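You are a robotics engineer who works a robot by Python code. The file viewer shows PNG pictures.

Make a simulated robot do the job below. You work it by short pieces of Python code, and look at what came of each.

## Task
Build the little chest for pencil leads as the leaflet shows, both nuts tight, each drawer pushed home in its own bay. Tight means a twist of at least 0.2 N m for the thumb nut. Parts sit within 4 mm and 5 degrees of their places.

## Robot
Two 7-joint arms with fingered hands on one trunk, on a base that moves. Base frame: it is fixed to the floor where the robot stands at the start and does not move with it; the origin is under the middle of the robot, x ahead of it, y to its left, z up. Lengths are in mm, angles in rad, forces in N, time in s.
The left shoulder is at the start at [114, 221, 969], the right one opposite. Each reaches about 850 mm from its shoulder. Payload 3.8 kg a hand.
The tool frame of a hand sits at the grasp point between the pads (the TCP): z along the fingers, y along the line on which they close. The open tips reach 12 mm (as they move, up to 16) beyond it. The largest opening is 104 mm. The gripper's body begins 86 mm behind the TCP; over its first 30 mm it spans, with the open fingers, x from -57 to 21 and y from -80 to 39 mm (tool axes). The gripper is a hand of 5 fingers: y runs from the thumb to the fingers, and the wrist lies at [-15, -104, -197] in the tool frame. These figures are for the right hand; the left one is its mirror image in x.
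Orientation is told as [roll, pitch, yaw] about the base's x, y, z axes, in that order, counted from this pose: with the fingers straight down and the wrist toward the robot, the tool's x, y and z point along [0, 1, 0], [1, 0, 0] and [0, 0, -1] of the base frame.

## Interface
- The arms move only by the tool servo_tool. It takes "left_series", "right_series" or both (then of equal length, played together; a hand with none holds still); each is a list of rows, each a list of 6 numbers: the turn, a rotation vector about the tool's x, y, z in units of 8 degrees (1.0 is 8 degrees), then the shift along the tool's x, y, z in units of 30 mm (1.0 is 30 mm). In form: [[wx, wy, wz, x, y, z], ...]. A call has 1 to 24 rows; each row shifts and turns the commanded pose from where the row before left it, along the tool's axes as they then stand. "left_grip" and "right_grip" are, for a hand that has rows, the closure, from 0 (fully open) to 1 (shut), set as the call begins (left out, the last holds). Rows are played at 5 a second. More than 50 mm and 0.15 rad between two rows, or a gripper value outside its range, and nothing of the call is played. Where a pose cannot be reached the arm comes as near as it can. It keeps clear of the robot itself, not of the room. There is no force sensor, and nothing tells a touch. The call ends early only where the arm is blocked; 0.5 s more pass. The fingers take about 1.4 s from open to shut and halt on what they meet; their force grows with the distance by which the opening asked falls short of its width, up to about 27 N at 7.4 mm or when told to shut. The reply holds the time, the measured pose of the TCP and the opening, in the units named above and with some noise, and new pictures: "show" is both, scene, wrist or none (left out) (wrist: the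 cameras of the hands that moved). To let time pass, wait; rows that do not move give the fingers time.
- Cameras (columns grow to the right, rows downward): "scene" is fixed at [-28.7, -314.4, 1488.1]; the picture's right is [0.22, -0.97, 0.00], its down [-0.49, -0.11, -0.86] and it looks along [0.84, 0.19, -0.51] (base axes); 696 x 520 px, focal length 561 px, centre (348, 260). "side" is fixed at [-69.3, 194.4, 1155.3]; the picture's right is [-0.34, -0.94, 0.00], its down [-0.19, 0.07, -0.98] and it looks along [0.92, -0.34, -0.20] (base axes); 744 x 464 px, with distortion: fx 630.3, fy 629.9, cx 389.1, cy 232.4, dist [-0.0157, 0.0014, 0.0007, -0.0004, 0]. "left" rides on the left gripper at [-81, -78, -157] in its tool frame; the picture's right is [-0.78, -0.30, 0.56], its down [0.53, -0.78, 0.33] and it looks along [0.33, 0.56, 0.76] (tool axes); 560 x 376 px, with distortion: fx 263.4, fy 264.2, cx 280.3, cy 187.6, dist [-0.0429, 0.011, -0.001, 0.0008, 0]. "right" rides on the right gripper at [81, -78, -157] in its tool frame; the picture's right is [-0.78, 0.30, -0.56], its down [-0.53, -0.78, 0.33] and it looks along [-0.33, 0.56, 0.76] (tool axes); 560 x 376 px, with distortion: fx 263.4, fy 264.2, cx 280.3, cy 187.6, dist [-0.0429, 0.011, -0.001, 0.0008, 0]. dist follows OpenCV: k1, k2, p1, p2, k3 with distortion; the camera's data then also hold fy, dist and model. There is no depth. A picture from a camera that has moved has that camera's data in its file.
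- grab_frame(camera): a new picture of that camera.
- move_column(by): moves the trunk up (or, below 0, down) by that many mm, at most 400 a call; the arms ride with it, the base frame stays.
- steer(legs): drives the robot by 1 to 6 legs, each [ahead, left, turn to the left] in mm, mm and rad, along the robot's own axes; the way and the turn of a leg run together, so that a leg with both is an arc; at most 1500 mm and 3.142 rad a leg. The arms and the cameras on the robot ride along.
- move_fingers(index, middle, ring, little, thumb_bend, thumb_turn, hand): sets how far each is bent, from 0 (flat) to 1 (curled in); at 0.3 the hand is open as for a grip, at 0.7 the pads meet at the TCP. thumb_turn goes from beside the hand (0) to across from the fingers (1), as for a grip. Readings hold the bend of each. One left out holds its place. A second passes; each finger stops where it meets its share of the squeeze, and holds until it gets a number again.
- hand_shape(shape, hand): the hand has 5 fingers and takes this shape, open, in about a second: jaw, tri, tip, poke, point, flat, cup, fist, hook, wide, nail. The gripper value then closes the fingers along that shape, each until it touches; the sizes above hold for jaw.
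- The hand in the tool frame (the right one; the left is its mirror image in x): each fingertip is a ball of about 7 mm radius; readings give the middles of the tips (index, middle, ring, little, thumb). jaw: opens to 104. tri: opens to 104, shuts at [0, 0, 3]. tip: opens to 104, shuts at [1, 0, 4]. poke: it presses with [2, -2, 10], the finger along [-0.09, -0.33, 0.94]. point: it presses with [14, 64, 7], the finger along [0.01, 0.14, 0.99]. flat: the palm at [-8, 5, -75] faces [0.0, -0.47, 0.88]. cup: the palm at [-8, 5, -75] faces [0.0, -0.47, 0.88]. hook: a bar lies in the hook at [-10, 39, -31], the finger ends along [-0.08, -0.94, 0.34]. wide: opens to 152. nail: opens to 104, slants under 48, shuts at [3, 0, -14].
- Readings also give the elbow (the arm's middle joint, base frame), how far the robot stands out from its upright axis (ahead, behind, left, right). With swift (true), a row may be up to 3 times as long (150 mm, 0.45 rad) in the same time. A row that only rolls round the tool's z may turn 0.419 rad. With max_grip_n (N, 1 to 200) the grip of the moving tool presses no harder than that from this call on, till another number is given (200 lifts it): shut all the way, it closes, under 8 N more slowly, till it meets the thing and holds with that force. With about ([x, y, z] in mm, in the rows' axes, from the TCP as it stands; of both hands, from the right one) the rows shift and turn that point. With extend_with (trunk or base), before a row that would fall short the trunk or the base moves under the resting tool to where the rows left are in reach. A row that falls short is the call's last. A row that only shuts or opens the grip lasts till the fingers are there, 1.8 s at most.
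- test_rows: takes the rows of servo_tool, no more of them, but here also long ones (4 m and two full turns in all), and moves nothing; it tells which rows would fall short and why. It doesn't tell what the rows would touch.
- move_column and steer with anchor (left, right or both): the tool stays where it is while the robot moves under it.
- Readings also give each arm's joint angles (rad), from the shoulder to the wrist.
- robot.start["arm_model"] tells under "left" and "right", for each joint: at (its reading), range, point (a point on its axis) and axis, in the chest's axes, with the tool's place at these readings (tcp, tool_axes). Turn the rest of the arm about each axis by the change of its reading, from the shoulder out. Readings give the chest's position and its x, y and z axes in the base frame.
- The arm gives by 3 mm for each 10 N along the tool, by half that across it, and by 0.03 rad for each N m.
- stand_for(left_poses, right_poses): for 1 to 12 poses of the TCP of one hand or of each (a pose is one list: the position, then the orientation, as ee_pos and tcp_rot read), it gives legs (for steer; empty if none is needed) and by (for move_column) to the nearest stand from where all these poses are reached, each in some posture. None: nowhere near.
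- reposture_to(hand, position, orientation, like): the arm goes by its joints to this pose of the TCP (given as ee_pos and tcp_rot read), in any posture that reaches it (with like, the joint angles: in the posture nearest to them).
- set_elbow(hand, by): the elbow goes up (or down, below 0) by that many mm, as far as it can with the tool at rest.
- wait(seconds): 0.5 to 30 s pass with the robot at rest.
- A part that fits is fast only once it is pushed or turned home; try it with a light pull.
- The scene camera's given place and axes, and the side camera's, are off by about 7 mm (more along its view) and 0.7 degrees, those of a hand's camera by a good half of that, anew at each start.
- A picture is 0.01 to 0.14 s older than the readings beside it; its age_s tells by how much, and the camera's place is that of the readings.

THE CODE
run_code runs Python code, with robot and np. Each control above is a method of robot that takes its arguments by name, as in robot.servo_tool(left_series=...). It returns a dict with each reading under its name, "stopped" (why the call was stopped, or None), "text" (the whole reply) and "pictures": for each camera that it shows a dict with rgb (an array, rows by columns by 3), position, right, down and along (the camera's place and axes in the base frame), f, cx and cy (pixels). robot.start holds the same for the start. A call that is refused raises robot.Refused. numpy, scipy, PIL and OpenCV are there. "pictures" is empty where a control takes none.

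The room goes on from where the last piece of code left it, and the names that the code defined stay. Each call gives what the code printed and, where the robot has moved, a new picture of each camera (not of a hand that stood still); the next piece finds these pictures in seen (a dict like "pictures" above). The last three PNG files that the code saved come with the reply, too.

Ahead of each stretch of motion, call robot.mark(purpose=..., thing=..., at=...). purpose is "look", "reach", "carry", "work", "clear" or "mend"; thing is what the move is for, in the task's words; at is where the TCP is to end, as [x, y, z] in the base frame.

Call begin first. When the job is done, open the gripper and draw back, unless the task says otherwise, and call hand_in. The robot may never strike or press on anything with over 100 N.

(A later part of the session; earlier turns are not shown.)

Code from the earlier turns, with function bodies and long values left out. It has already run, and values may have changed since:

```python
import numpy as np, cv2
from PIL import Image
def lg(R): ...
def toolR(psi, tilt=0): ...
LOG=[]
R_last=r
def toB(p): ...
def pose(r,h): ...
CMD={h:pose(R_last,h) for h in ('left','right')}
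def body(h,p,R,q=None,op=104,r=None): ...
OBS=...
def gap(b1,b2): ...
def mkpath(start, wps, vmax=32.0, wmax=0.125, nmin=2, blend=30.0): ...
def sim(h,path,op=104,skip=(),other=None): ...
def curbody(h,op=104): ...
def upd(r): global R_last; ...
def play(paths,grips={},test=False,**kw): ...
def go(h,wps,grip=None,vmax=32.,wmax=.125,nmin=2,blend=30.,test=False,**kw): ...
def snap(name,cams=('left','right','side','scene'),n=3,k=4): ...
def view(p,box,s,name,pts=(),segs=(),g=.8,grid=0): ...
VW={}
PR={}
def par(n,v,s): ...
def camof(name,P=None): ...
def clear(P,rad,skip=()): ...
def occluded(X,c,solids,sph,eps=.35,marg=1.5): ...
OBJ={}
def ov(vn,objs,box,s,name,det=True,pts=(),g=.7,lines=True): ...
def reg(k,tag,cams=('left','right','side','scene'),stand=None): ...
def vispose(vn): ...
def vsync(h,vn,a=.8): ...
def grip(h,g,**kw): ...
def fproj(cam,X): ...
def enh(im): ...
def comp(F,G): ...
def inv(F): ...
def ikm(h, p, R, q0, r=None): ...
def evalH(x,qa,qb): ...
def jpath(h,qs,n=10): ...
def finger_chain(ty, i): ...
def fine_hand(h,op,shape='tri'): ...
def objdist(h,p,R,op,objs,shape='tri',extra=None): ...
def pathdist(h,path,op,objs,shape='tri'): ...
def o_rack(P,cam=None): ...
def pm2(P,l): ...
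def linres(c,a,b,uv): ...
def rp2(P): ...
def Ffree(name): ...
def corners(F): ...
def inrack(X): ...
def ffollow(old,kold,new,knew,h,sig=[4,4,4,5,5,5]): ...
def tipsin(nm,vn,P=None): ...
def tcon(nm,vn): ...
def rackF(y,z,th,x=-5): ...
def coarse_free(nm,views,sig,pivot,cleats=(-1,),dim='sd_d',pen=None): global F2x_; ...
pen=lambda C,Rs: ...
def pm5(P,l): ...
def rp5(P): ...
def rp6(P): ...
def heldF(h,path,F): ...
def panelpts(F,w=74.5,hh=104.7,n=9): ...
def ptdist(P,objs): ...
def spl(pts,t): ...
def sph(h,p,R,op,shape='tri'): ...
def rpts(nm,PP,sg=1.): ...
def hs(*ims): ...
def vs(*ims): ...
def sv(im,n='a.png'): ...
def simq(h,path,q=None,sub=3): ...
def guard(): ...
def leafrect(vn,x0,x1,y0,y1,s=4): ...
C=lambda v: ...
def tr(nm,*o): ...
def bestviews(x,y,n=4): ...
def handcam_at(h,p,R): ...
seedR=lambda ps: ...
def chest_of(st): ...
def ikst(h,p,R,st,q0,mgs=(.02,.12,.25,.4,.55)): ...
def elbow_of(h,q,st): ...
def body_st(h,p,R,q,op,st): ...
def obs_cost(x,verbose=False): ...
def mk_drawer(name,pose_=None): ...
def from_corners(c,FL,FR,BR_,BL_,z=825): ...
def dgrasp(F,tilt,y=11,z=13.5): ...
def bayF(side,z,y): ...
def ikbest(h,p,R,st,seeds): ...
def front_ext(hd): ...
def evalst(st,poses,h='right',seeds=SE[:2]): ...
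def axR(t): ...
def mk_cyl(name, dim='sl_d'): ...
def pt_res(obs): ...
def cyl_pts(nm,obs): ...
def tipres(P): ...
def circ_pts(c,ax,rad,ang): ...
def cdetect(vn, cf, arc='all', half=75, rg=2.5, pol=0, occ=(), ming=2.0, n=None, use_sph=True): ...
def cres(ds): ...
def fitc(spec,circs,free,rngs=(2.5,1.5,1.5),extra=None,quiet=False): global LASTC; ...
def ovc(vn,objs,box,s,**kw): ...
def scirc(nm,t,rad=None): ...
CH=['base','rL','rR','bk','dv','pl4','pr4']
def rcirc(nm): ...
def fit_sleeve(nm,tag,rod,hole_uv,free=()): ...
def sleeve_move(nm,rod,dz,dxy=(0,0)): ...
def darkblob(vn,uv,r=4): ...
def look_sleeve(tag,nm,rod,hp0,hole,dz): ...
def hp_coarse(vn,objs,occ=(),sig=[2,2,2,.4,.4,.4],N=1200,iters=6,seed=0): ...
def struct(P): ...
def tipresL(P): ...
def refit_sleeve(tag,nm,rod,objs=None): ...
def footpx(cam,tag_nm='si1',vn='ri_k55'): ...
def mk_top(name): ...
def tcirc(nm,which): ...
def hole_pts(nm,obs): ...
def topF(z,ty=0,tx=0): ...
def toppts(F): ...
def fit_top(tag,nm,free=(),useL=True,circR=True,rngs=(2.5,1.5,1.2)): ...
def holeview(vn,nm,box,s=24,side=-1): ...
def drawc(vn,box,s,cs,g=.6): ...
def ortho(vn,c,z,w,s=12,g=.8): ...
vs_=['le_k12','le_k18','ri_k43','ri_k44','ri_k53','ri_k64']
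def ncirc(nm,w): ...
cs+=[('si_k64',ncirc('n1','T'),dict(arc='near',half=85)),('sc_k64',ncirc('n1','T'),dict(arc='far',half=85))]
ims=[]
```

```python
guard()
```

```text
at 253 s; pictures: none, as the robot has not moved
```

```python
guard()
seen_={}
for l in LOG:
    for h in('right',):
        t=np.array(l[h+'_fingertips']); w=l[h+'_gripper_width']
        seen_[round(w/2)*2]=t
for w in sorted(seen_): print(w,seen_[w].round(1).tolist())
print([ (j['range'],j['axis']) for j in robot.start['arm_model']['right']['joints']] if 'joints' in robot.start['arm_model']['right'] else robot.start['arm_model']['right'])
print(R_last['text'])
```

```text
0 [[7.9, 5.2, 5.4], [-8.8, 5.8, 3.3], [-24.8, -3.8, -65.3], [-37.0, -4.8, -69.9], [0.0, -9.7, 3.1]]
2 [[8.2, 6.3, 4.1], [-8.8, 5.8, 3.3], [-24.8, -3.8, -65.3], [-37.0, -4.8, -69.9], [0.1, -9.9, 1.6]]
6 [[8.8, 12.1, 3.6], [-8.8, 9.6, 3.3], [-24.4, -7.7, -56.0], [-36.1, -7.7, -64.0], [-0.2, -11.9, 3.0]]
8 [[7.8, 10.5, 4.4], [-8.0, 10.5, 4.1], [-24.8, -4.7, -65.1], [-37.0, -5.5, -71.0], [-0.5, -11.9, 3.1]]
10 [[9.3, 11.1, 2.6], [-9.3, 8.9, 4.2], [-24.8, -4.7, -65.1], [-37.0, -5.5, -71.0], [-0.5, -11.9, 3.1]]
16 [[9.3, 14.0, 4.0], [-9.3, 13.1, 3.2], [-24.2, -4.5, -65.2], [-36.9, -5.3, -70.5], [0.4, -17.2, 3.3]]
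20 [[9.0, 16.8, 3.7], [-9.5, 17.3, 3.5], [-24.4, -7.2, -55.2], [-37.0, -7.7, -61.2], [-0.7, -17.6, 3.5]]
22 [[8.8, 18.5, 4.0], [-8.5, 18.5, 4.0], [-24.4, -7.7, -56.0], [-36.1, -7.9, -61.0], [0.0, -19.1, 3.5]]
26 [[7.5, 19.5, 2.9], [-9.2, 18.8, 3.7], [-24.9, -6.7, -55.1], [-36.2, -7.8, -62.3], [0.3, -20.4, 2.7]]
30 [[9.2, 21.2, 4.0], [-8.6, 21.2, 4.0], [-25.1, -6.9, -54.3], [-36.0, -7.4, -62.6], [-0.1, -23.1, 2.7]]
32 [[8.8, 24.3, 3.7], [-8.7, 21.8, 3.1], [-24.4, -7.2, -55.2], [-37.0, -7.7, -61.2], [-0.7, -25.5, 2.2]]
46 [[8.7, 30.0, 4.0], [-9.5, 29.9, 3.9], [-25.1, -6.9, -54.3], [-37.1, -8.0, -61.9], [0.6, -31.0, 3.0]]
102 [[8.2, 57.2, 3.6], [-8.4, 58.8, 4.1], [-24.2, -7.1, -52.3], [-37.0, -9.2, -57.0], [0.4, -59.0, 1.8]]
104 [[6.0, 58.5, 2.5], [-10.7, 58.9, 4.3], [-28.2, 59.3, -0.1], [-43.2, 57.0, -19.2], [0.4, -59.0, 1.8]]
{'at': [2.73895, 0.94108, -1.25192, 1.51582, -1.50308, 2.00992, -2.53788], 'range': [[-1.15192, 2.96706], [-0.40143, 2.56563], [-2.56563, 2.56563], [0.03491, 2.51327], [-2.86234, 2.86234], [-2.00713, 2.00713], [-3.00197, 3.00197]], 'point': [[39.6, -152.1, 0.1], [39.6, -221.1, 0.2], [59.8, -291.9, 47.6], [107.3, -440.5, 182.9], [116.6, -411.4, 287.6], [122.2, -296.7, 478.8], [169.1, -296.8, 450.2]], 'axis': [[0.0, -1.0, 0.0], [0.9202, 0.0, -0.3916], [0.2306, -0.8082, 0.5419], [-0.973, -0.1846, 0.1387], [0.0247, 0.514, 0.8574], [-0.2949, 0.8233, -0.485], [0.854, -0.0005, -0.5202]], 'slides': [False, False, False, False, False, False, False], 'tcp': [292.0, -281.8, 334.0], 'tool_axes': [[0.0005, 1.0, -0.0002], [0.9294, -0.0003, 0.369], [0.369, -0.0004, -0.9294]], 'P': array([[  39.6, -152.1,    0.1],
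       [  39.6, -221.1,    0.2],
       [  59.8, -291.9,   47.6],
       [ 107.3, -440.5,  182.9],
       [ 116.6, -411.4,  287.6],
       [ 122.2, -296.7,  478.8],
       [ 169.1, -296.8,  450.2]]), 'A': array([[ 0.  , -1.  ,  0.  ],
       [ 0.92,  0.  , -0.39],
       [ 0.23, -0.81,  0.54],
       [-0.97, -0.18,  0.14],
       [ 0.02,  0.51,  0.86],
       [-0.29,  0.82, -0.48],
       [ 0.85, -0.  , -0.52]]), 'Rt': array([[ 0.  ,  0.93,  0.37],
       [ 1.  , -0.  , -0.  ],
       [-0.  ,  0.37, -0.93]]), 'lo': array([-1.15, -0.4 , -2.57,  0.03, -2.86, -2.01, -3.  ]), 'hi': array([2.97, 2.57, 2.57, 2.51, 2.86, 2.01, 3.  ])}
t: 252.6
left_ee_pos: [674.3, -108.5, 962.1]
left_tcp_rot: [0.088, 0.004, -0.608]
left_gripper_width: 14.6
left_shape: tri
left_bend: [0.65, 0.65, 0.95, 0.96, 0.64, 1.0]
left_fingertips: [[-8.4, 13.1, 4.7], [7.6, 13.8, 4.0], [25.2, -7.2, -54.7], [35.9, -7.4, -61.7], [-0.2, -15.1, 2.4]]
left_joint angles: [1.227, 0.602, -0.977, 1.466, 1.681, -1.445, -1.073]
left_elbow: [317.3, -219.4, 1085.7]
right_ee_pos: [904.8, -298.2, 940.8]
right_tcp_rot: [0.03, 0.016, 0.49]
right_gripper_width: 16.0
right_shape: tri
right_bend: [0.65, 0.66, 1.0, 1.0, 0.63, 1.0]
right_fingertips: [[9.3, 14.0, 4.0], [-9.3, 13.1, 3.2], [-24.2, -4.5, -65.2], [-36.9, -5.3, -70.5], [0.4, -17.2, 3.3]]
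right_joint angles: [1.578, 1.051, -1.616, 2.286, -2.295, 1.698, -1.229]
right_elbow: [1050.4, -605.8, 1166.0]
trunk travel left (down, up): [-255.0, 201.0]
robot x, y, heading: [545.5, -618.2, 1.178]
stands out: [593.0, 361.0, 446.0, 521.0]
chest position: [546.0, -618.2, 1185.1]
chest axes: [[0.3869, 0.9162, -0.1048], [-0.9212, 0.389, 0.0], [0.0408, 0.0965, 0.9945]]
at 253 s; pictures: none, as the robot has not moved
```

```python
guard()
q0=np.array(R_last['right_joint angles'])
def sweep(st,p,psis,q):
    out=[]
    for ps in psis:
        mg,q2=ikst('right',p,toolR(ps),st,q,mgs=(.02,.12,.25,.4))
        if mg>0: q=q2
        out.append((ps,round(mg,2),round(elbow_of('right',q,st)[0]) if mg>0 else None))
    return out,q
for cz in (1183,1250,1310):
    st=(65,-353,88,cz); print('chest',cz)
    for nm,p in (('L',(221.4,79.3,940)),('R',(362.3,77.6,940)),('n1',(306,301.4,823)),('n2',(344,299,823))):
        a,_=sweep(st,p,range(50,181,15),q0); b,_=sweep(st,p,range(35,-111,-15),q0)
        print(' ',nm,' '.join('%d:%.2f'%(x[0],x[1]) for x in b[::-1]+a if x[1]>0),'max elbow u',max(x[2] or 0 for x in a+b))
```

```text
chest 1183
  L -100:0.22 -85:0.13 -70:0.07 -55:0.03 -40:0.02 -25:0.02 -10:0.02 5:0.04 20:0.12 35:0.03 50:0.18 65:0.24 80:0.20 95:0.19 110:0.21 125:0.27 max elbow u 554
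  R 20:0.10 35:0.25 50:0.22 65:0.19 80:0.19 95:0.23 110:0.23 max elbow u 580
  n1 20:0.55 35:0.53 50:0.51 65:0.54 80:0.62 95:0.51 max elbow u 457
  n2 5:0.42 20:0.56 35:0.53 50:0.52 65:0.56 80:0.66 95:0.41 max elbow u 472
chest 1250
  L -100:0.26 -85:0.19 -70:0.14 -55:0.11 -40:0.12 -25:0.14 -10:0.19 5:0.25 20:0.04 35:0.17 50:0.31 65:0.37 80:0.32 95:0.32 110:0.34 125:0.40 max elbow u 540
  R -10:0.03 5:0.12 20:0.24 35:0.39 50:0.35 65:0.32 80:0.32 95:0.36 110:0.31 max elbow u 575
  n1 35:0.49 50:0.53 65:0.55 80:0.65 95:0.38 max elbow u 412
  n2 35:0.55 50:0.54 65:0.57 80:0.71 95:0.25 max elbow u 427
chest 1310
  L -100:0.27 -85:0.20 -70:0.17 -55:0.16 -40:0.17 -25:0.20 -10:0.25 5:0.07 20:0.16 35:0.29 50:0.37 65:0.30 80:0.25 95:0.26 110:0.36 125:0.45 140:0.02 max elbow u 521
  R -100:0.07 -85:0.03 -70:0.02 -55:0.02 -40:0.03 -25:0.08 -10:0.15 5:0.24 20:0.36 35:0.39 50:0.30 65:0.26 80:0.28 95:0.40 110:0.43 max elbow u 566
  n1 65:0.28 80:0.41 max elbow u 333
  n2 65:0.34 80:0.41 max elbow u 350
at 253 s; pictures: none, as the robot has not moved
```

```python
guard()
ims=[]
pins={'lp1':(310,329,830),'lp2':(355,330,830),'sp1':(308,275,815),'sp2':(350,274,815)}
for vn,w in [('si_k64',24),('sc_k64',22),('ri_k64',36),('ri_k53',50)]:
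    cam=camof(vn); c=fproj(cam,np.array([328.,301,819])); box=(int(c[0]-w),int(c[1]-w),int(c[0]+w),int(c[1]+w))
    ims.append(cv2.resize(drawc(vn,box,int(560/2/w)+1,[((p[0],p[1],z),(0,0,1),2.4,(0,255,255)) for p in pins.values() for z in (810,p[2])],g=.8),(560,560)))
Image.fromarray(np.vstack([np.hstack(ims[:2]),np.hstack(ims[2:4])])).save('a.png')
```

```text
at 253 s; pictures: a.png
```

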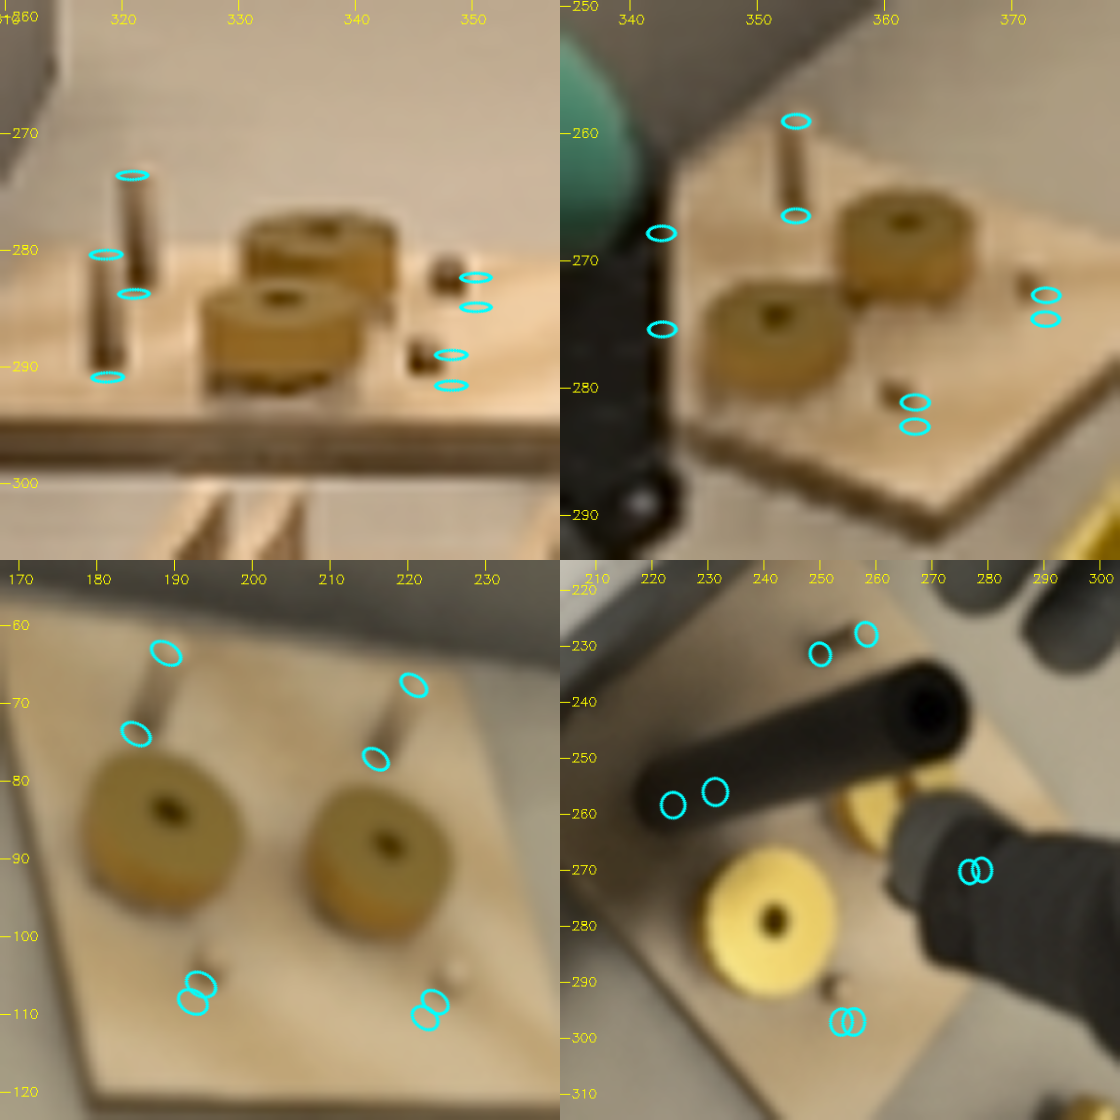

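```python
guard()
pins={'lp1':(310,329,830.5),'lp2':(355,329.5,830.5),'sp1':(309,279.7,816.5),'sp2':(352,278.7,816.5)}
def cyld(P,c,rad,z0,z1):
    dr=np.maximum(np.hypot(P[:,0]-c[0],P[:,1]-c[1])-rad,0); dz=np.maximum(np.maximum(z0-P[:,2],P[:,2]-z1),0); return np.hypot(dr,dz)
def nutclear(p,R,op,others):
    s=fine_hand('right',op); P=p+s[:,:3]@R.T; out={}
    for k,c in pins.items(): out[k]=round(float((cyld(P,c,2.4,800,c[2])-s[:,3]).min()),1)
    for k in others: out[k]=round(float((cyld(P,PR[k][:2],13,800,824.3)-s[:,3]).min()),1)
    out.update({k:round(v,1) for k,v in clear(P,s[:,3],('rack','rodL','rodR','table')).items() if v<40}); return out
print(OBS.keys())
for nm,oth in (('n2',['n1']),('n1',[])):
    for ps in (20,25,30,35,40,45,50,90,100):
        print(nm,ps,nutclear(np.r_[PR[nm][:2],824.],toolR(ps),34,oth+[nm]))
```

```text
dict_keys(['table', 'stand', 'rwall', 'bwall', 'lamp', 'rack', 'rodL', 'rodR', 'sleeves', 'chest'])
n2 20 {'lp1': 30.0, 'lp2': 7.7, 'sp1': 7.9, 'sp2': 17.1, 'n1': -2.2, 'n2': 4.0, 'stand': 38.2, 'sleeves': -2.7, 'leaflet': 33.7}
n2 25 {'lp1': 32.3, 'lp2': 5.5, 'sp1': 7.4, 'sp2': 18.8, 'n1': -0.2, 'n2': 4.0, 'stand': 35.4, 'sleeves': -4.6, 'leaflet': 39.7}
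n2 30 {'lp1': 34.5, 'lp2': 3.3, 'sp1': 7.3, 'sp2': 20.4, 'n1': 1.8, 'n2': 4.0, 'stand': 32.7, 'sleeves': -6.3, 'leaflet': 37.9}
n2 35 {'lp1': 36.8, 'lp2': 0.9, 'sp1': 7.6, 'sp2': 19.3, 'n1': 4.0, 'n2': 4.0, 'stand': 30.2, 'sleeves': -7.7, 'leaflet': 36.2}
n2 40 {'lp1': 38.4, 'lp2': -1.5, 'sp1': 8.3, 'sp2': 17.8, 'n1': 6.2, 'n2': 4.0, 'stand': 28.0, 'sleeves': -8.7, 'leaflet': 34.6}
n2 45 {'lp1': 36.3, 'lp2': -4.1, 'sp1': 9.4, 'sp2': 16.2, 'n1': 8.4, 'n2': 4.0, 'stand': 26.0, 'sleeves': -10.0, 'leaflet': 33.2}
n2 50 {'lp1': 34.2, 'lp2': -6.6, 'sp1': 10.8, 'sp2': 14.5, 'n1': 10.6, 'n2': 4.0, 'stand': 24.2, 'sleeves': -12.2, 'leaflet': 32.0}
n2 90 {'lp1': 16.0, 'lp2': -7.3, 'sp1': 26.3, 'sp2': 0.9, 'n1': 16.7, 'n2': 4.0, 'stand': 11.3, 'sleeves': -14.7, 'leaflet': 28.1}
n2 100 {'lp1': 10.8, 'lp2': -3.1, 'sp1': 30.3, 'sp2': -1.7, 'n1': 12.4, 'n2': 4.0, 'stand': 10.4, 'sleeves': -15.7, 'leaflet': 21.4}
n1 20 {'lp1': 10.0, 'lp2': 14.1, 'sp1': 20.0, 'sp2': 19.9, 'n1': 4.0, 'stand': 35.7, 'sleeves': -9.3, 'leaflet': 32.0}
n1 25 {'lp1': 7.9, 'lp2': 13.8, 'sp1': 18.4, 'sp2': 22.0, 'n1': 4.0, 'stand': 32.8, 'sleeves': -12.2, 'leaflet': 37.7}
n1 30 {'lp1': 5.7, 'lp2': 11.4, 'sp1': 16.8, 'sp2': 24.1, 'n1': 4.0, 'stand': 30.1, 'sleeves': -14.9, 'leaflet': 35.9}
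n1 35 {'lp1': 3.5, 'lp2': 9.5, 'sp1': 15.2, 'sp2': 26.1, 'n1': 4.0, 'stand': 27.7, 'sleeves': -15.5, 'leaflet': 34.2}
n1 40 {'lp1': 1.3, 'lp2': 8.4, 'sp1': 13.5, 'sp2': 28.2, 'n1': 4.0, 'stand': 25.4, 'sleeves': -15.4, 'leaflet': 32.7}
n1 45 {'lp1': -0.9, 'lp2': 8.1, 'sp1': 11.8, 'sp2': 30.4, 'n1': 4.0, 'stand': 23.4, 'sleeves': -15.3, 'leaflet': 31.3}
n1 50 {'lp1': -3.1, 'lp2': 8.8, 'sp1': 10.0, 'sp2': 32.7, 'n1': 4.0, 'stand': 21.6, 'sleeves': -15.2, 'leaflet': 30.1}
n1 90 {'lp1': -3.8, 'lp2': 26.1, 'sp1': -2.3, 'sp2': 36.9, 'n1': 4.0, 'stand': 8.8, 'sleeves': -15.4, 'leaflet': 26.2}
n1 100 {'lp1': -7.1, 'lp2': 28.9, 'sp1': -2.5, 'sp2': 32.8, 'n1': 4.0, 'stand': 7.8, 'sleeves': -14.2, 'leaflet': 19.5}
at 253 s; pictures: none, as the robot has not moved
```

```python
guard()
OBS.pop('sleeves',None)
print(OBS['chest'])
robot.mark(purpose='clear',thing='top plate',at=toB(CMD['right'][0]+[0,0,55]))
grip('right',.66)
r=robot.move_column(by=55); upd(r); print(r['stopped'])
for h in('left','right'):
    CMD[h]=(CMD[h][0]+[0,0,55],CMD[h][1]); print(h,pose(r,h)[0]-CMD[h][0],np.degrees(lg(pose(r,h)[1]@CMD[h][1].T)))
print(r['chest position'],r['right_joint angles'])
pn=np.r_[PR['n2'][:2],0]
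path=mkpath(CMD['right'],[(pn+[-10,-70,960],toolR(35)),(pn+[0,0,890],toolR(31)),(pn+[0,0,824],toolR(31))])
print(sim('right',path,34)); play({'right':path},test=True)
```

```text
((234, 38, 801.0), (349, 124, 913))
grip 35.7 [  7.7  24.5   3.5  -8.3  25.1   3.5   0.1 -25.9   3.3] 
None
left [ 0.23 -2.95  0.8 ] [-0.01  0.24  0.66]
right [-0.47  0.39 -0.38] [-0.04  0.2   0.01]
[539.5, -630.7, 1238.1] [1.351, 1.025, -1.424, 2.238, -2.354, 1.744, -1.309]
({'table': 12, 'stand': 30, 'rwall': 57, 'rodL': 68, 'rodR': 45, 'chest': 56, 'leaflet': 33}, np.float64(0.0), array([ 1.24,  0.28, -1.5 ,  0.69, -2.47,  1.23, -1.5 ]))
every row is in reach
right fingertips at the last pose, as now bent (base frame): [[1054.0, -97.0, 819.0], [1057.0, -113.0, 819.0], [1028.0, -135.0, 879.0], [1029.0, -147.0, 885.0], [1005.0, -114.0, 820.0]]
at 256 s; pictures: scene, right, left, side
```

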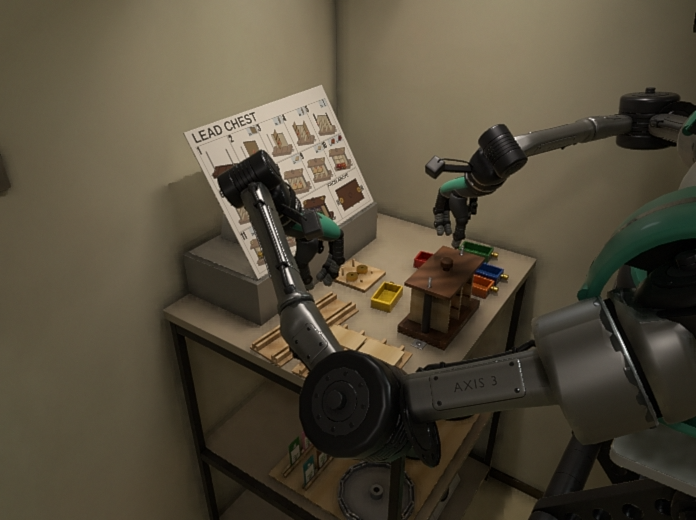

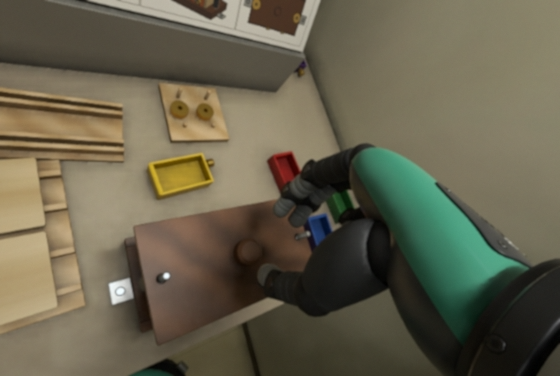

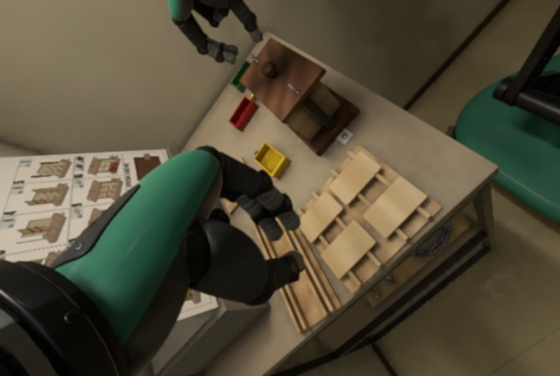

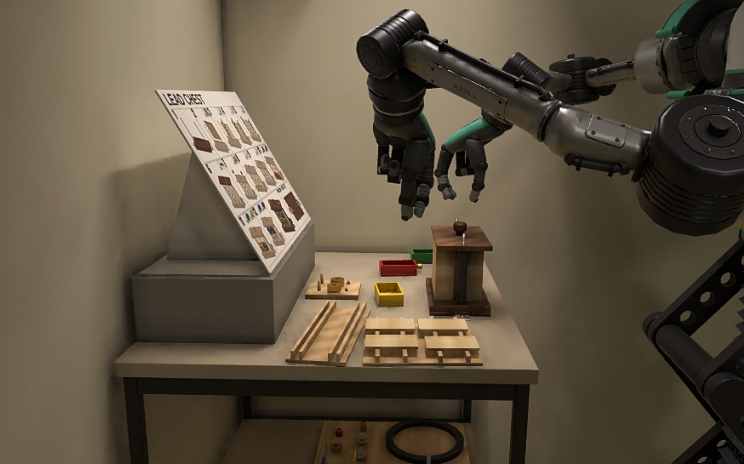

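```python
guard()
OBS['chest']=((208,31,801.),(376,126,944))
k65=snap('k65'); reg(k65,'k65')
path=mkpath(CMD['right'],[(pn+[-12,-75,975],toolR(35)),(pn+[-1.5,0,900],toolR(31)),(pn+[-1.5,0,850],toolR(31))],blend=40)
print(len(path),sim('right',path+[(pn+[0,0,824],toolR(31))],34))
robot.mark(purpose='reach',thing='thumb nut',at=toB(pn+[0,0,824]))
r=play({'right':path},{'right':.68})
k66=snap('k66'); reg(k66,'k66'); print(k66['tips']['right'][[0,1,4]])
cam=camof('ri_k66'); c=fproj(cam,PR['n2'][:3]); print(c)
box=(int(c[0]-70),int(c[1]-60),int(c[0]+70),int(c[1]+60))
Image.fromarray(drawc('ri_k66',box,7,[(*ncirc(n,k_)(PR),(0,255,255)) for n in('n1','n2') for k_ in 'TH'],g=.8)).save('a.png')
```

```text
12 ({'table': 12, 'stand': 30, 'rwall': 57, 'rodL': 69, 'rodR': 46, 'chest': 32, 'leaflet': 33}, np.float64(0.0), array([ 1.24,  0.28, -1.5 ,  0.69, -2.47,  1.23, -1.5 ]))
right t 259.9 pos [343.61 297.69 849.5 ] err [ 1.08 -1.16 -0.5 ] rot err deg [-0.2   0.22  0.1 ] w 34.1 q [1.276, 0.34, -1.501, 0.803, -2.447, 1.295, -1.492] elbow [ 368.81  -66.13 1139.3 ] chest [  66.07 -361.45 1237.9 ]  
[[  7.4  22.9   3.6]
 [ -9.2  24.3   4.2]
 [  0.1 -25.    3.1]]
[264.28 243.93]
at 261 s; pictures: scene, right, side, a.png
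```

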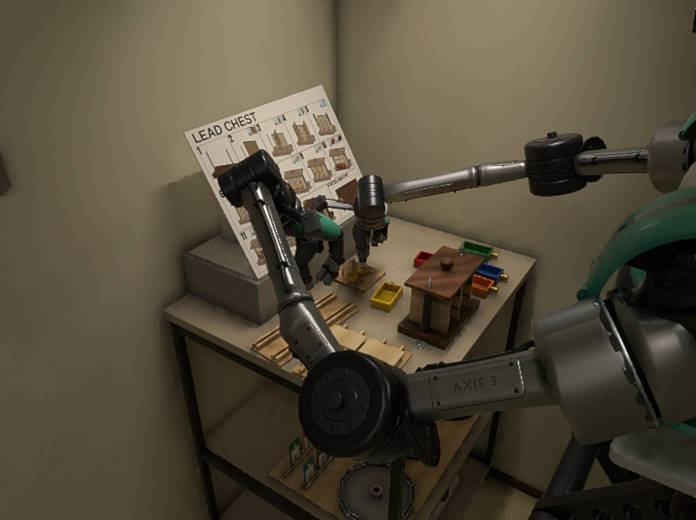

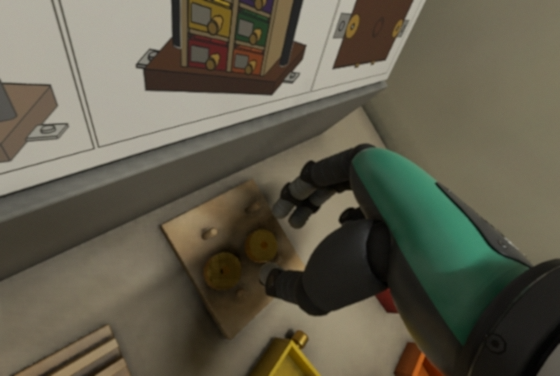

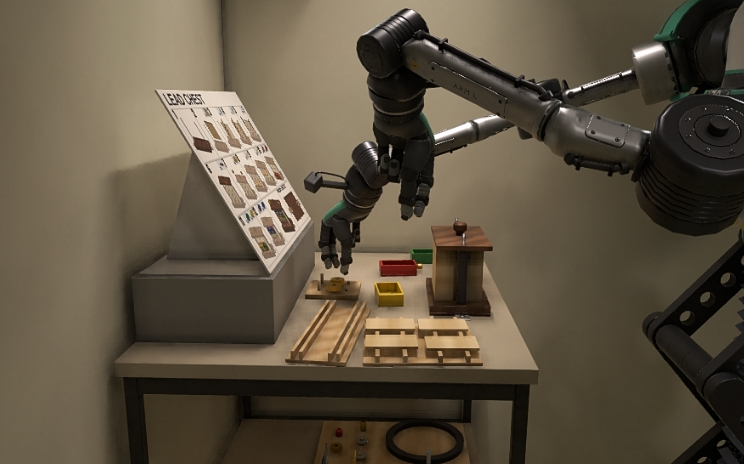

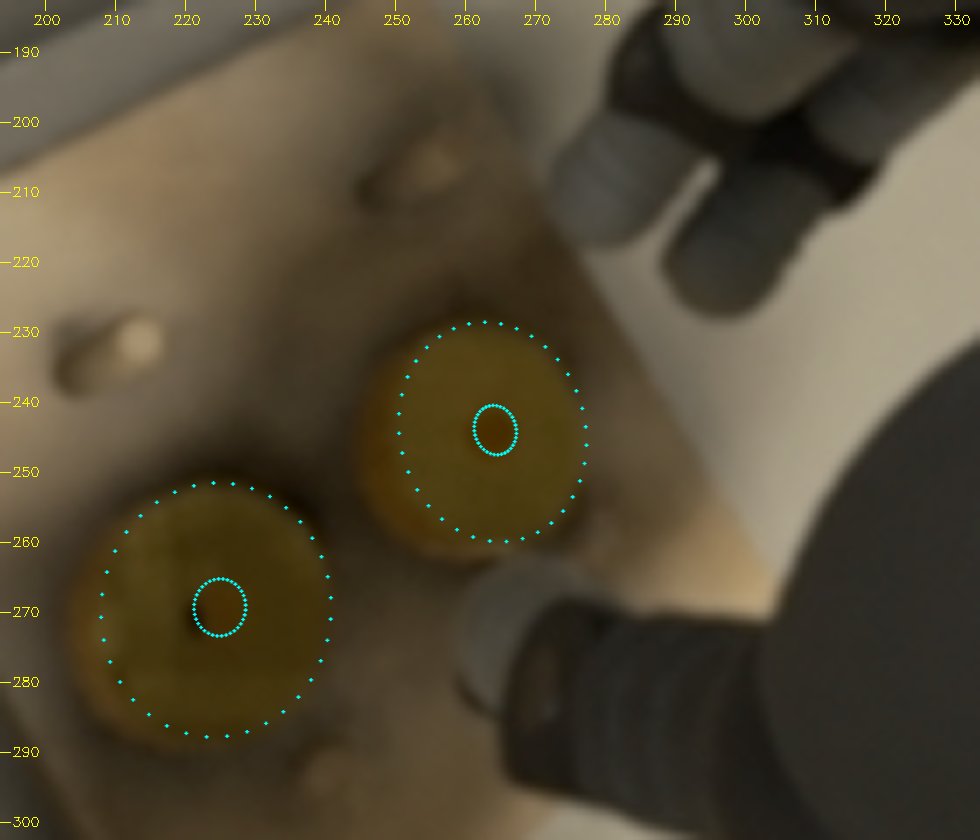

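```python
guard()
fitc({'ri_k66':(['lstand'],[])},[('ri_k66',ncirc(n,'H'),dict(pol=1,ming=1.)) for n in('n1','n2')]+[('ri_k66',ncirc(n,'T'),dict(arc='far',half=85,ming=1.)) for n in('n1','n2')],['hp_ri_k66'],rngs=(2,1.5))
print(vispose('ri_k66')[0]); vsync('right','ri_k66',.7); print(CMD['right'][0])
robot.mark(purpose='reach',thing='thumb nut',at=toB(pn+[0,0,824]))
r=go('right',[(pn+[0,0,838],toolR(31)),(pn+[0,0,824],toolR(31))],vmax=9,blend=4)
k67=snap('k67',cams=('right','side')); reg(k67,'k67')
cam=camof('ri_k67'); box=(215,185,335,295)
Image.fromarray(drawc('ri_k67',box,8,[(*ncirc(n,k_)(PR),(0,255,255)) for n in('n1','n2') for k_ in 'TH'],g=.6)).save('a.png')
Image.fromarray(view(camof('si_k67'),(305,250,365,300),14,None,(),g=.7,grid=10)).save('b.png')
```

```text
hp_ri_k66 [ 0.43  0.09  0.07 -0.02 -0.02  0.05] +- [0.36 0.18 0.65 0.14 0.15 0.08]
   ri_k66 24 0.16
circles [('ri_k66', 6, 1.24), ('ri_k66', 14, 0.38), ('ri_k66', 30, 0.44), ('ri_k66', 30, 0.22)]
[344.05 297.67 849.54]
[343.59 298.03 849.68]
right t 262.6 pos [342.79 300.16 823.1 ] err [-1.24  1.31 -0.9 ] rot err deg [ 0.12 -0.2  -0.42] w 34.1 q [1.243, 0.278, -1.517, 0.689, -2.459, 1.232, -1.482] elbow [ 353.12  -63.56 1126.7 ] chest [  66.03 -361.36 1237.9 ]
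at 264 s; pictures: scene, right, side, a.png, b.png
```

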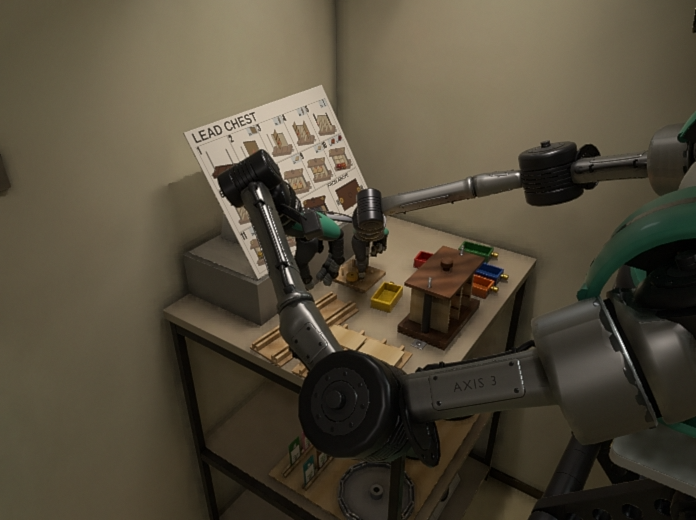

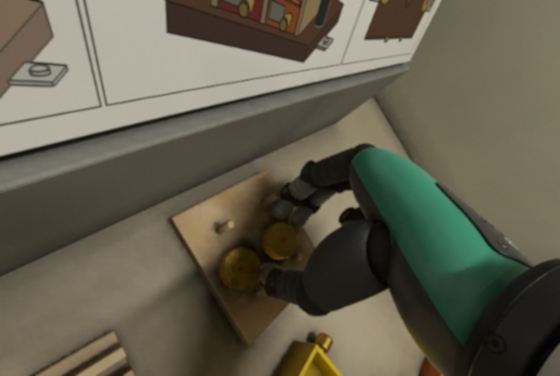

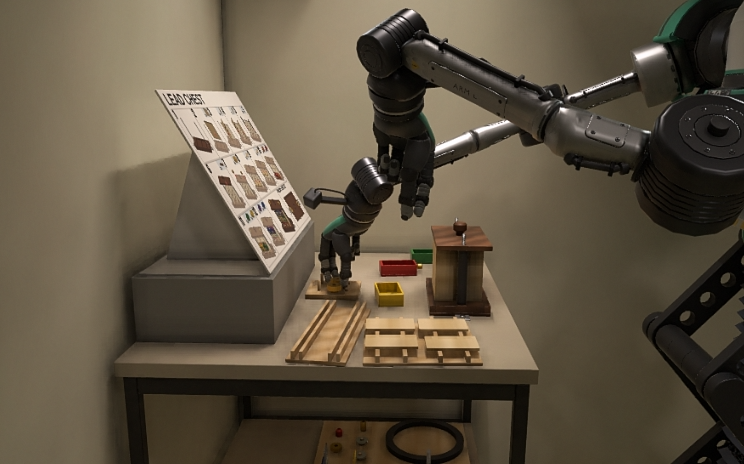

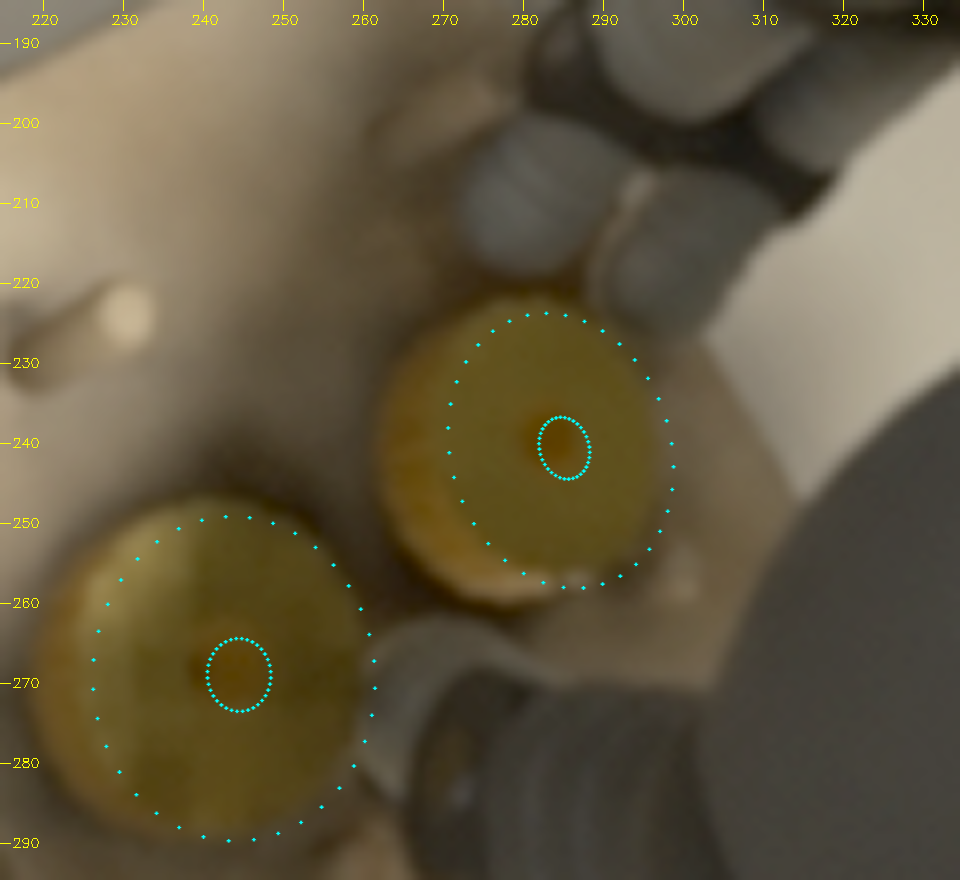

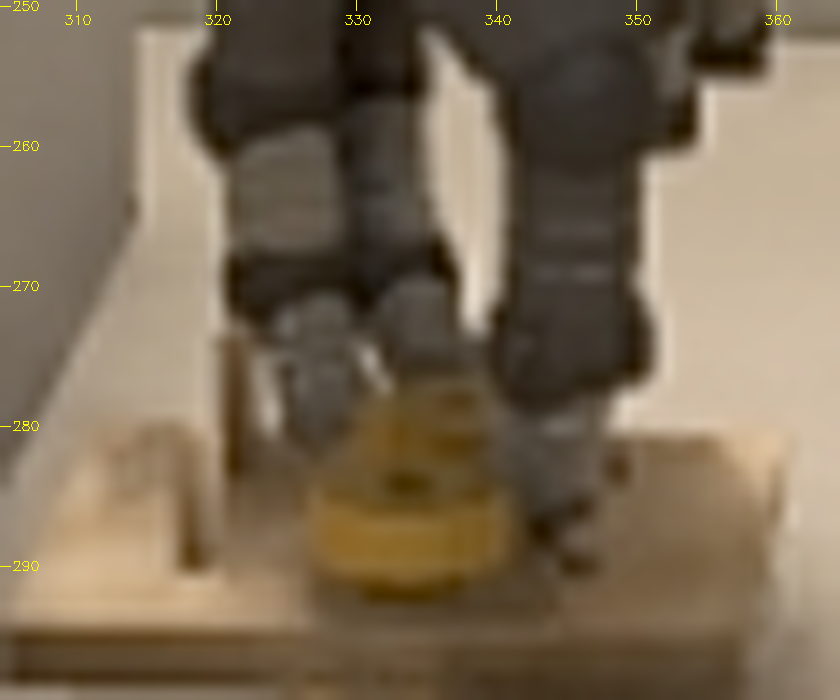

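```python
guard()
r=grip('right',1.0,max_grip_n=10)
k68=snap('k68',cams=('right','side')); reg(k68,'k68'); print(k68['tips']['right'][[0,1,4]],k68['pose']['right'][0])
box=(235,195,325,285)
Image.fromarray(drawc('ri_k68',box,10,[(*ncirc(n,k_)(PR),(0,255,255)) for n in('n1','n2') for k_ in 'TH'],g=.6)).save('a.png')
rL3=np.r_[PR['rL'][:2],0]; rR3=np.r_[PR['rR'][:2],0]
path=mkpath(CMD['right'],[(pn+[0,0,860],toolR(31)),(pn+[-25,-50,975],toolR(55)),(rL3+[10,30,1000],toolR(110)),(rL3+[0,0,972],toolR(120))],blend=25)
print(len(path),sim('right',path,26,other=curbody('left'))); play({'right':path},test=True)
for ps in range(120,-101,-20):
    print(ps,round(gap(body('right',rL3+[0,0,945],toolR(ps),sweep((66,-353,88,1238),rL3+[0,0,945],np.arange(50,ps,10*np.sign(ps-50)).tolist()+[ps],q0)[1],34),curbody('left'))),end='; ')
```

```text
grip 20.4 [  8.6  15.7   4.3  -8.5  15.8   3.4   0.2 -16.3   3.1] 
[[  8.3  16.6   3. ]
 [ -8.6  14.4   4.2]
 [  0.2 -16.3   3.1]] [342.9  300.16 823.5 ]
16 ({'table': 26, 'stand': 30, 'rwall': 34, 'rodL': 24, 'chest': 17, 'leaflet': 35}, np.float64(0.0), array([ 1.37,  1.15, -1.51,  2.2 , -2.12,  0.94, -2.52]))
every row is in reach
right fingertips at the last pose, as now bent (base frame): [[826.0, -256.0, 968.0], [844.0, -254.0, 967.0], [863.0, -271.0, 1036.0], [875.0, -271.0, 1042.0], [840.0, -287.0, 968.0]]
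120 121; 100 130; 80 132; 60 90; 40 55; 20 42; 0 53; -20 36; -40 31; -60 46; -80 71; -100 100;
at 267 s; pictures: scene, right, side, a.png
```

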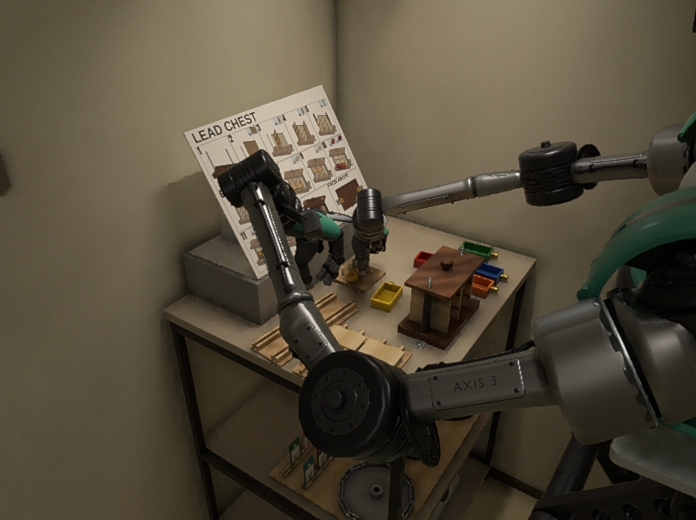

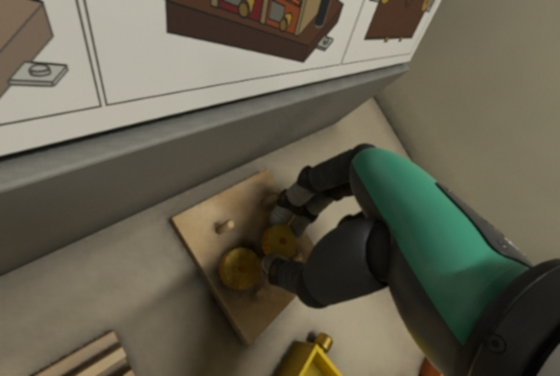

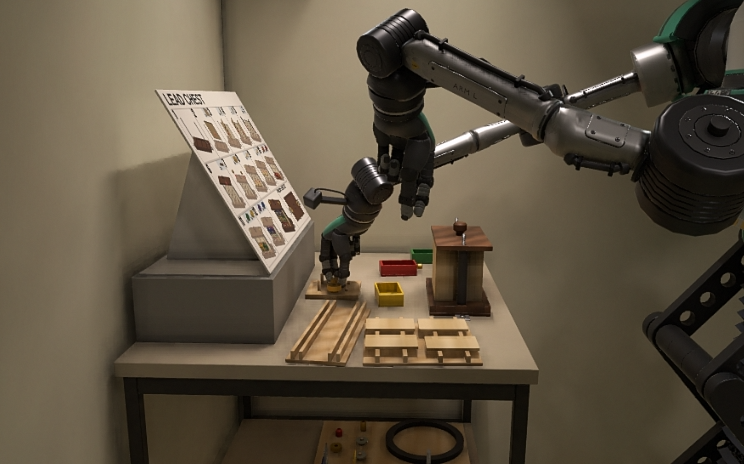

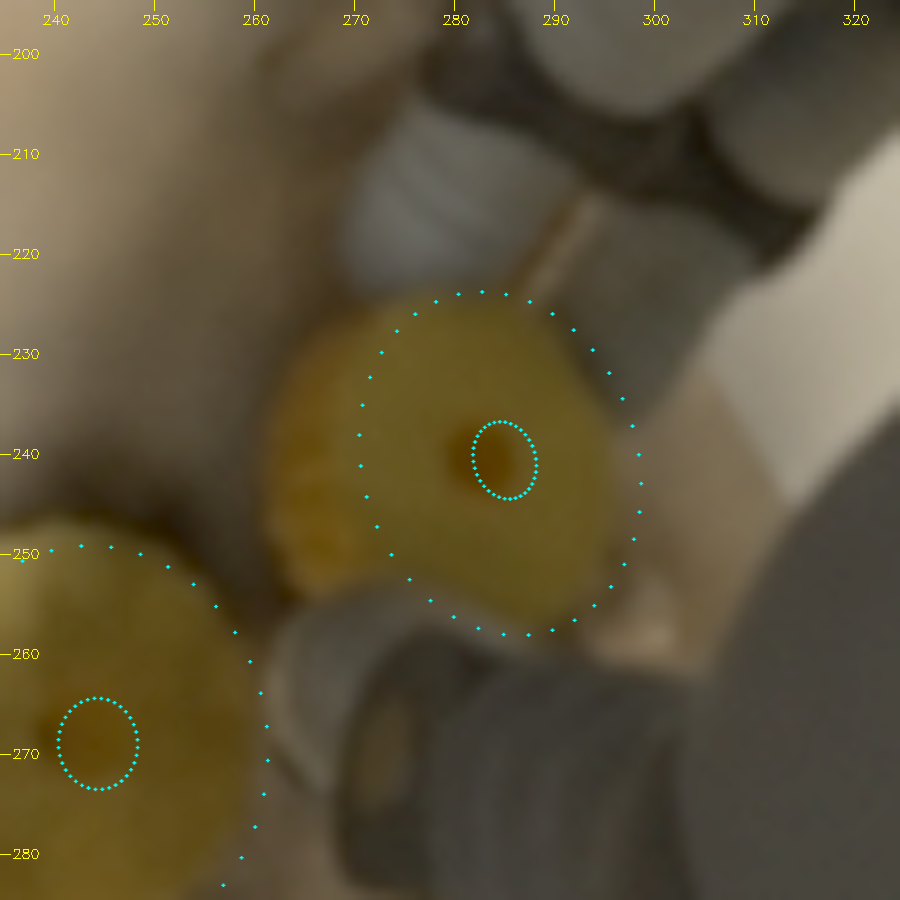

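```python
guard()
PR['nut_d']=np.array([12.8,3.0,9.])
par('n2g',PR['n2'],[2,2,.2,.5,.5])
fitc({'ri_k68':(['lstand'],[])},[('ri_k68',ncirc(n,'H'),dict(pol=1,ming=1.)) for n in('n1','n2g')]+[('ri_k68',ncirc('n1','T'),dict(arc='far',half=85,ming=1.))],['hp_ri_k68','n2g'],rngs=(2.5,1.5))
pv,Rv=vispose('ri_k68'); nut_tool=Rv.T@(PR['n2g'][:3]-pv); print('nut top centre in tool',nut_tool)
path=mkpath(CMD['right'],[(pn+[0,0,865],toolR(31)),(pn+[-25,-45,985],toolR(55)),(rL3+[15,40,1005],toolR(108)),(rL3+[-1,0,969],toolR(120))],blend=25)
lp=mkpath(CMD['left'],[(CMD['left'][0]+[-55,10,0],CMD['left'][1])],vmax=8)
print(len(path),len(lp),sim('right',path,26),sim('left',lp,15))
robot.mark(purpose='carry',thing='thumb nut',at=toB(rL3+[0,0,950]))
r=play({'right':path,'left':lp})
k69=snap('k69'); reg(k69,'k69'); print(k69['tips']['right'][[0,1,4]])
ov('ri_k69',['tp']+CH+['slL','slR'],(100,120,460,376),3,'a.png',det=False)
Image.fromarray(view(camof('si_k69'),(435,190,495,255),14,None,(),g=.7,grid=10)).save('b.png')
```

```text
hp_ri_k68 [ 0.38 -1.23  0.09 -0.03  0.   -0.03] +- [0.4  0.18 0.71 0.14 0.15 0.08]
n2g [342.75 298.73 824.44  -0.     0.02] +- [0.39 0.33 0.2  0.5  0.5 ]
   ri_k68 27 0.17
circles [('ri_k68', 12, 0.51), ('ri_k68', 16, 0.5), ('ri_k68', 36, 0.38)]
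nut top centre in tool [ 0.1  -0.55 -0.85]
17 9 ({'table': 26, 'stand': 30, 'rwall': 35, 'rodL': 22, 'chest': 14, 'leaflet': 35}, np.float64(0.0), array([ 1.36,  1.15, -1.51,  2.2 , -2.13,  0.94, -2.51])) ({}, np.float64(0.0), array([ 1.04,  0.51, -0.64,  1.33,  1.49, -1.68, -1.23]))
right t 271.0 pos [216.65  79.29 967.2 ] err [-3.77  0.01 -1.8 ] rot err deg [-0.13 -0.01 -0.21] w 19.1 q [1.309, 1.131, -1.461, 2.203, -2.15, 0.956, -2.505] elbow [ 546.81 -198.69 1191.7 ] chest [  66.38 -360.59 1239.8 ]  
left t 271.0 pos [ -45.58  183.88 1016.5 ] err [ 0.42 -3.12  1.5 ] rot err deg [0.28 0.22 0.55] w 14.6 q [1.023, 0.518, -0.634, 1.358, 1.487, -1.681, -1.208] elbow [-270.12  -75.91 1110.3 ] chest [  66.38 -360.59 1239.8 ]  
[[  9.6  15.5   3.5]
 [ -8.   15.6   4.2]
 [  0.2 -16.3   3.1]]
at 272 s; pictures: scene, right, left, side, a.png, b.png
```

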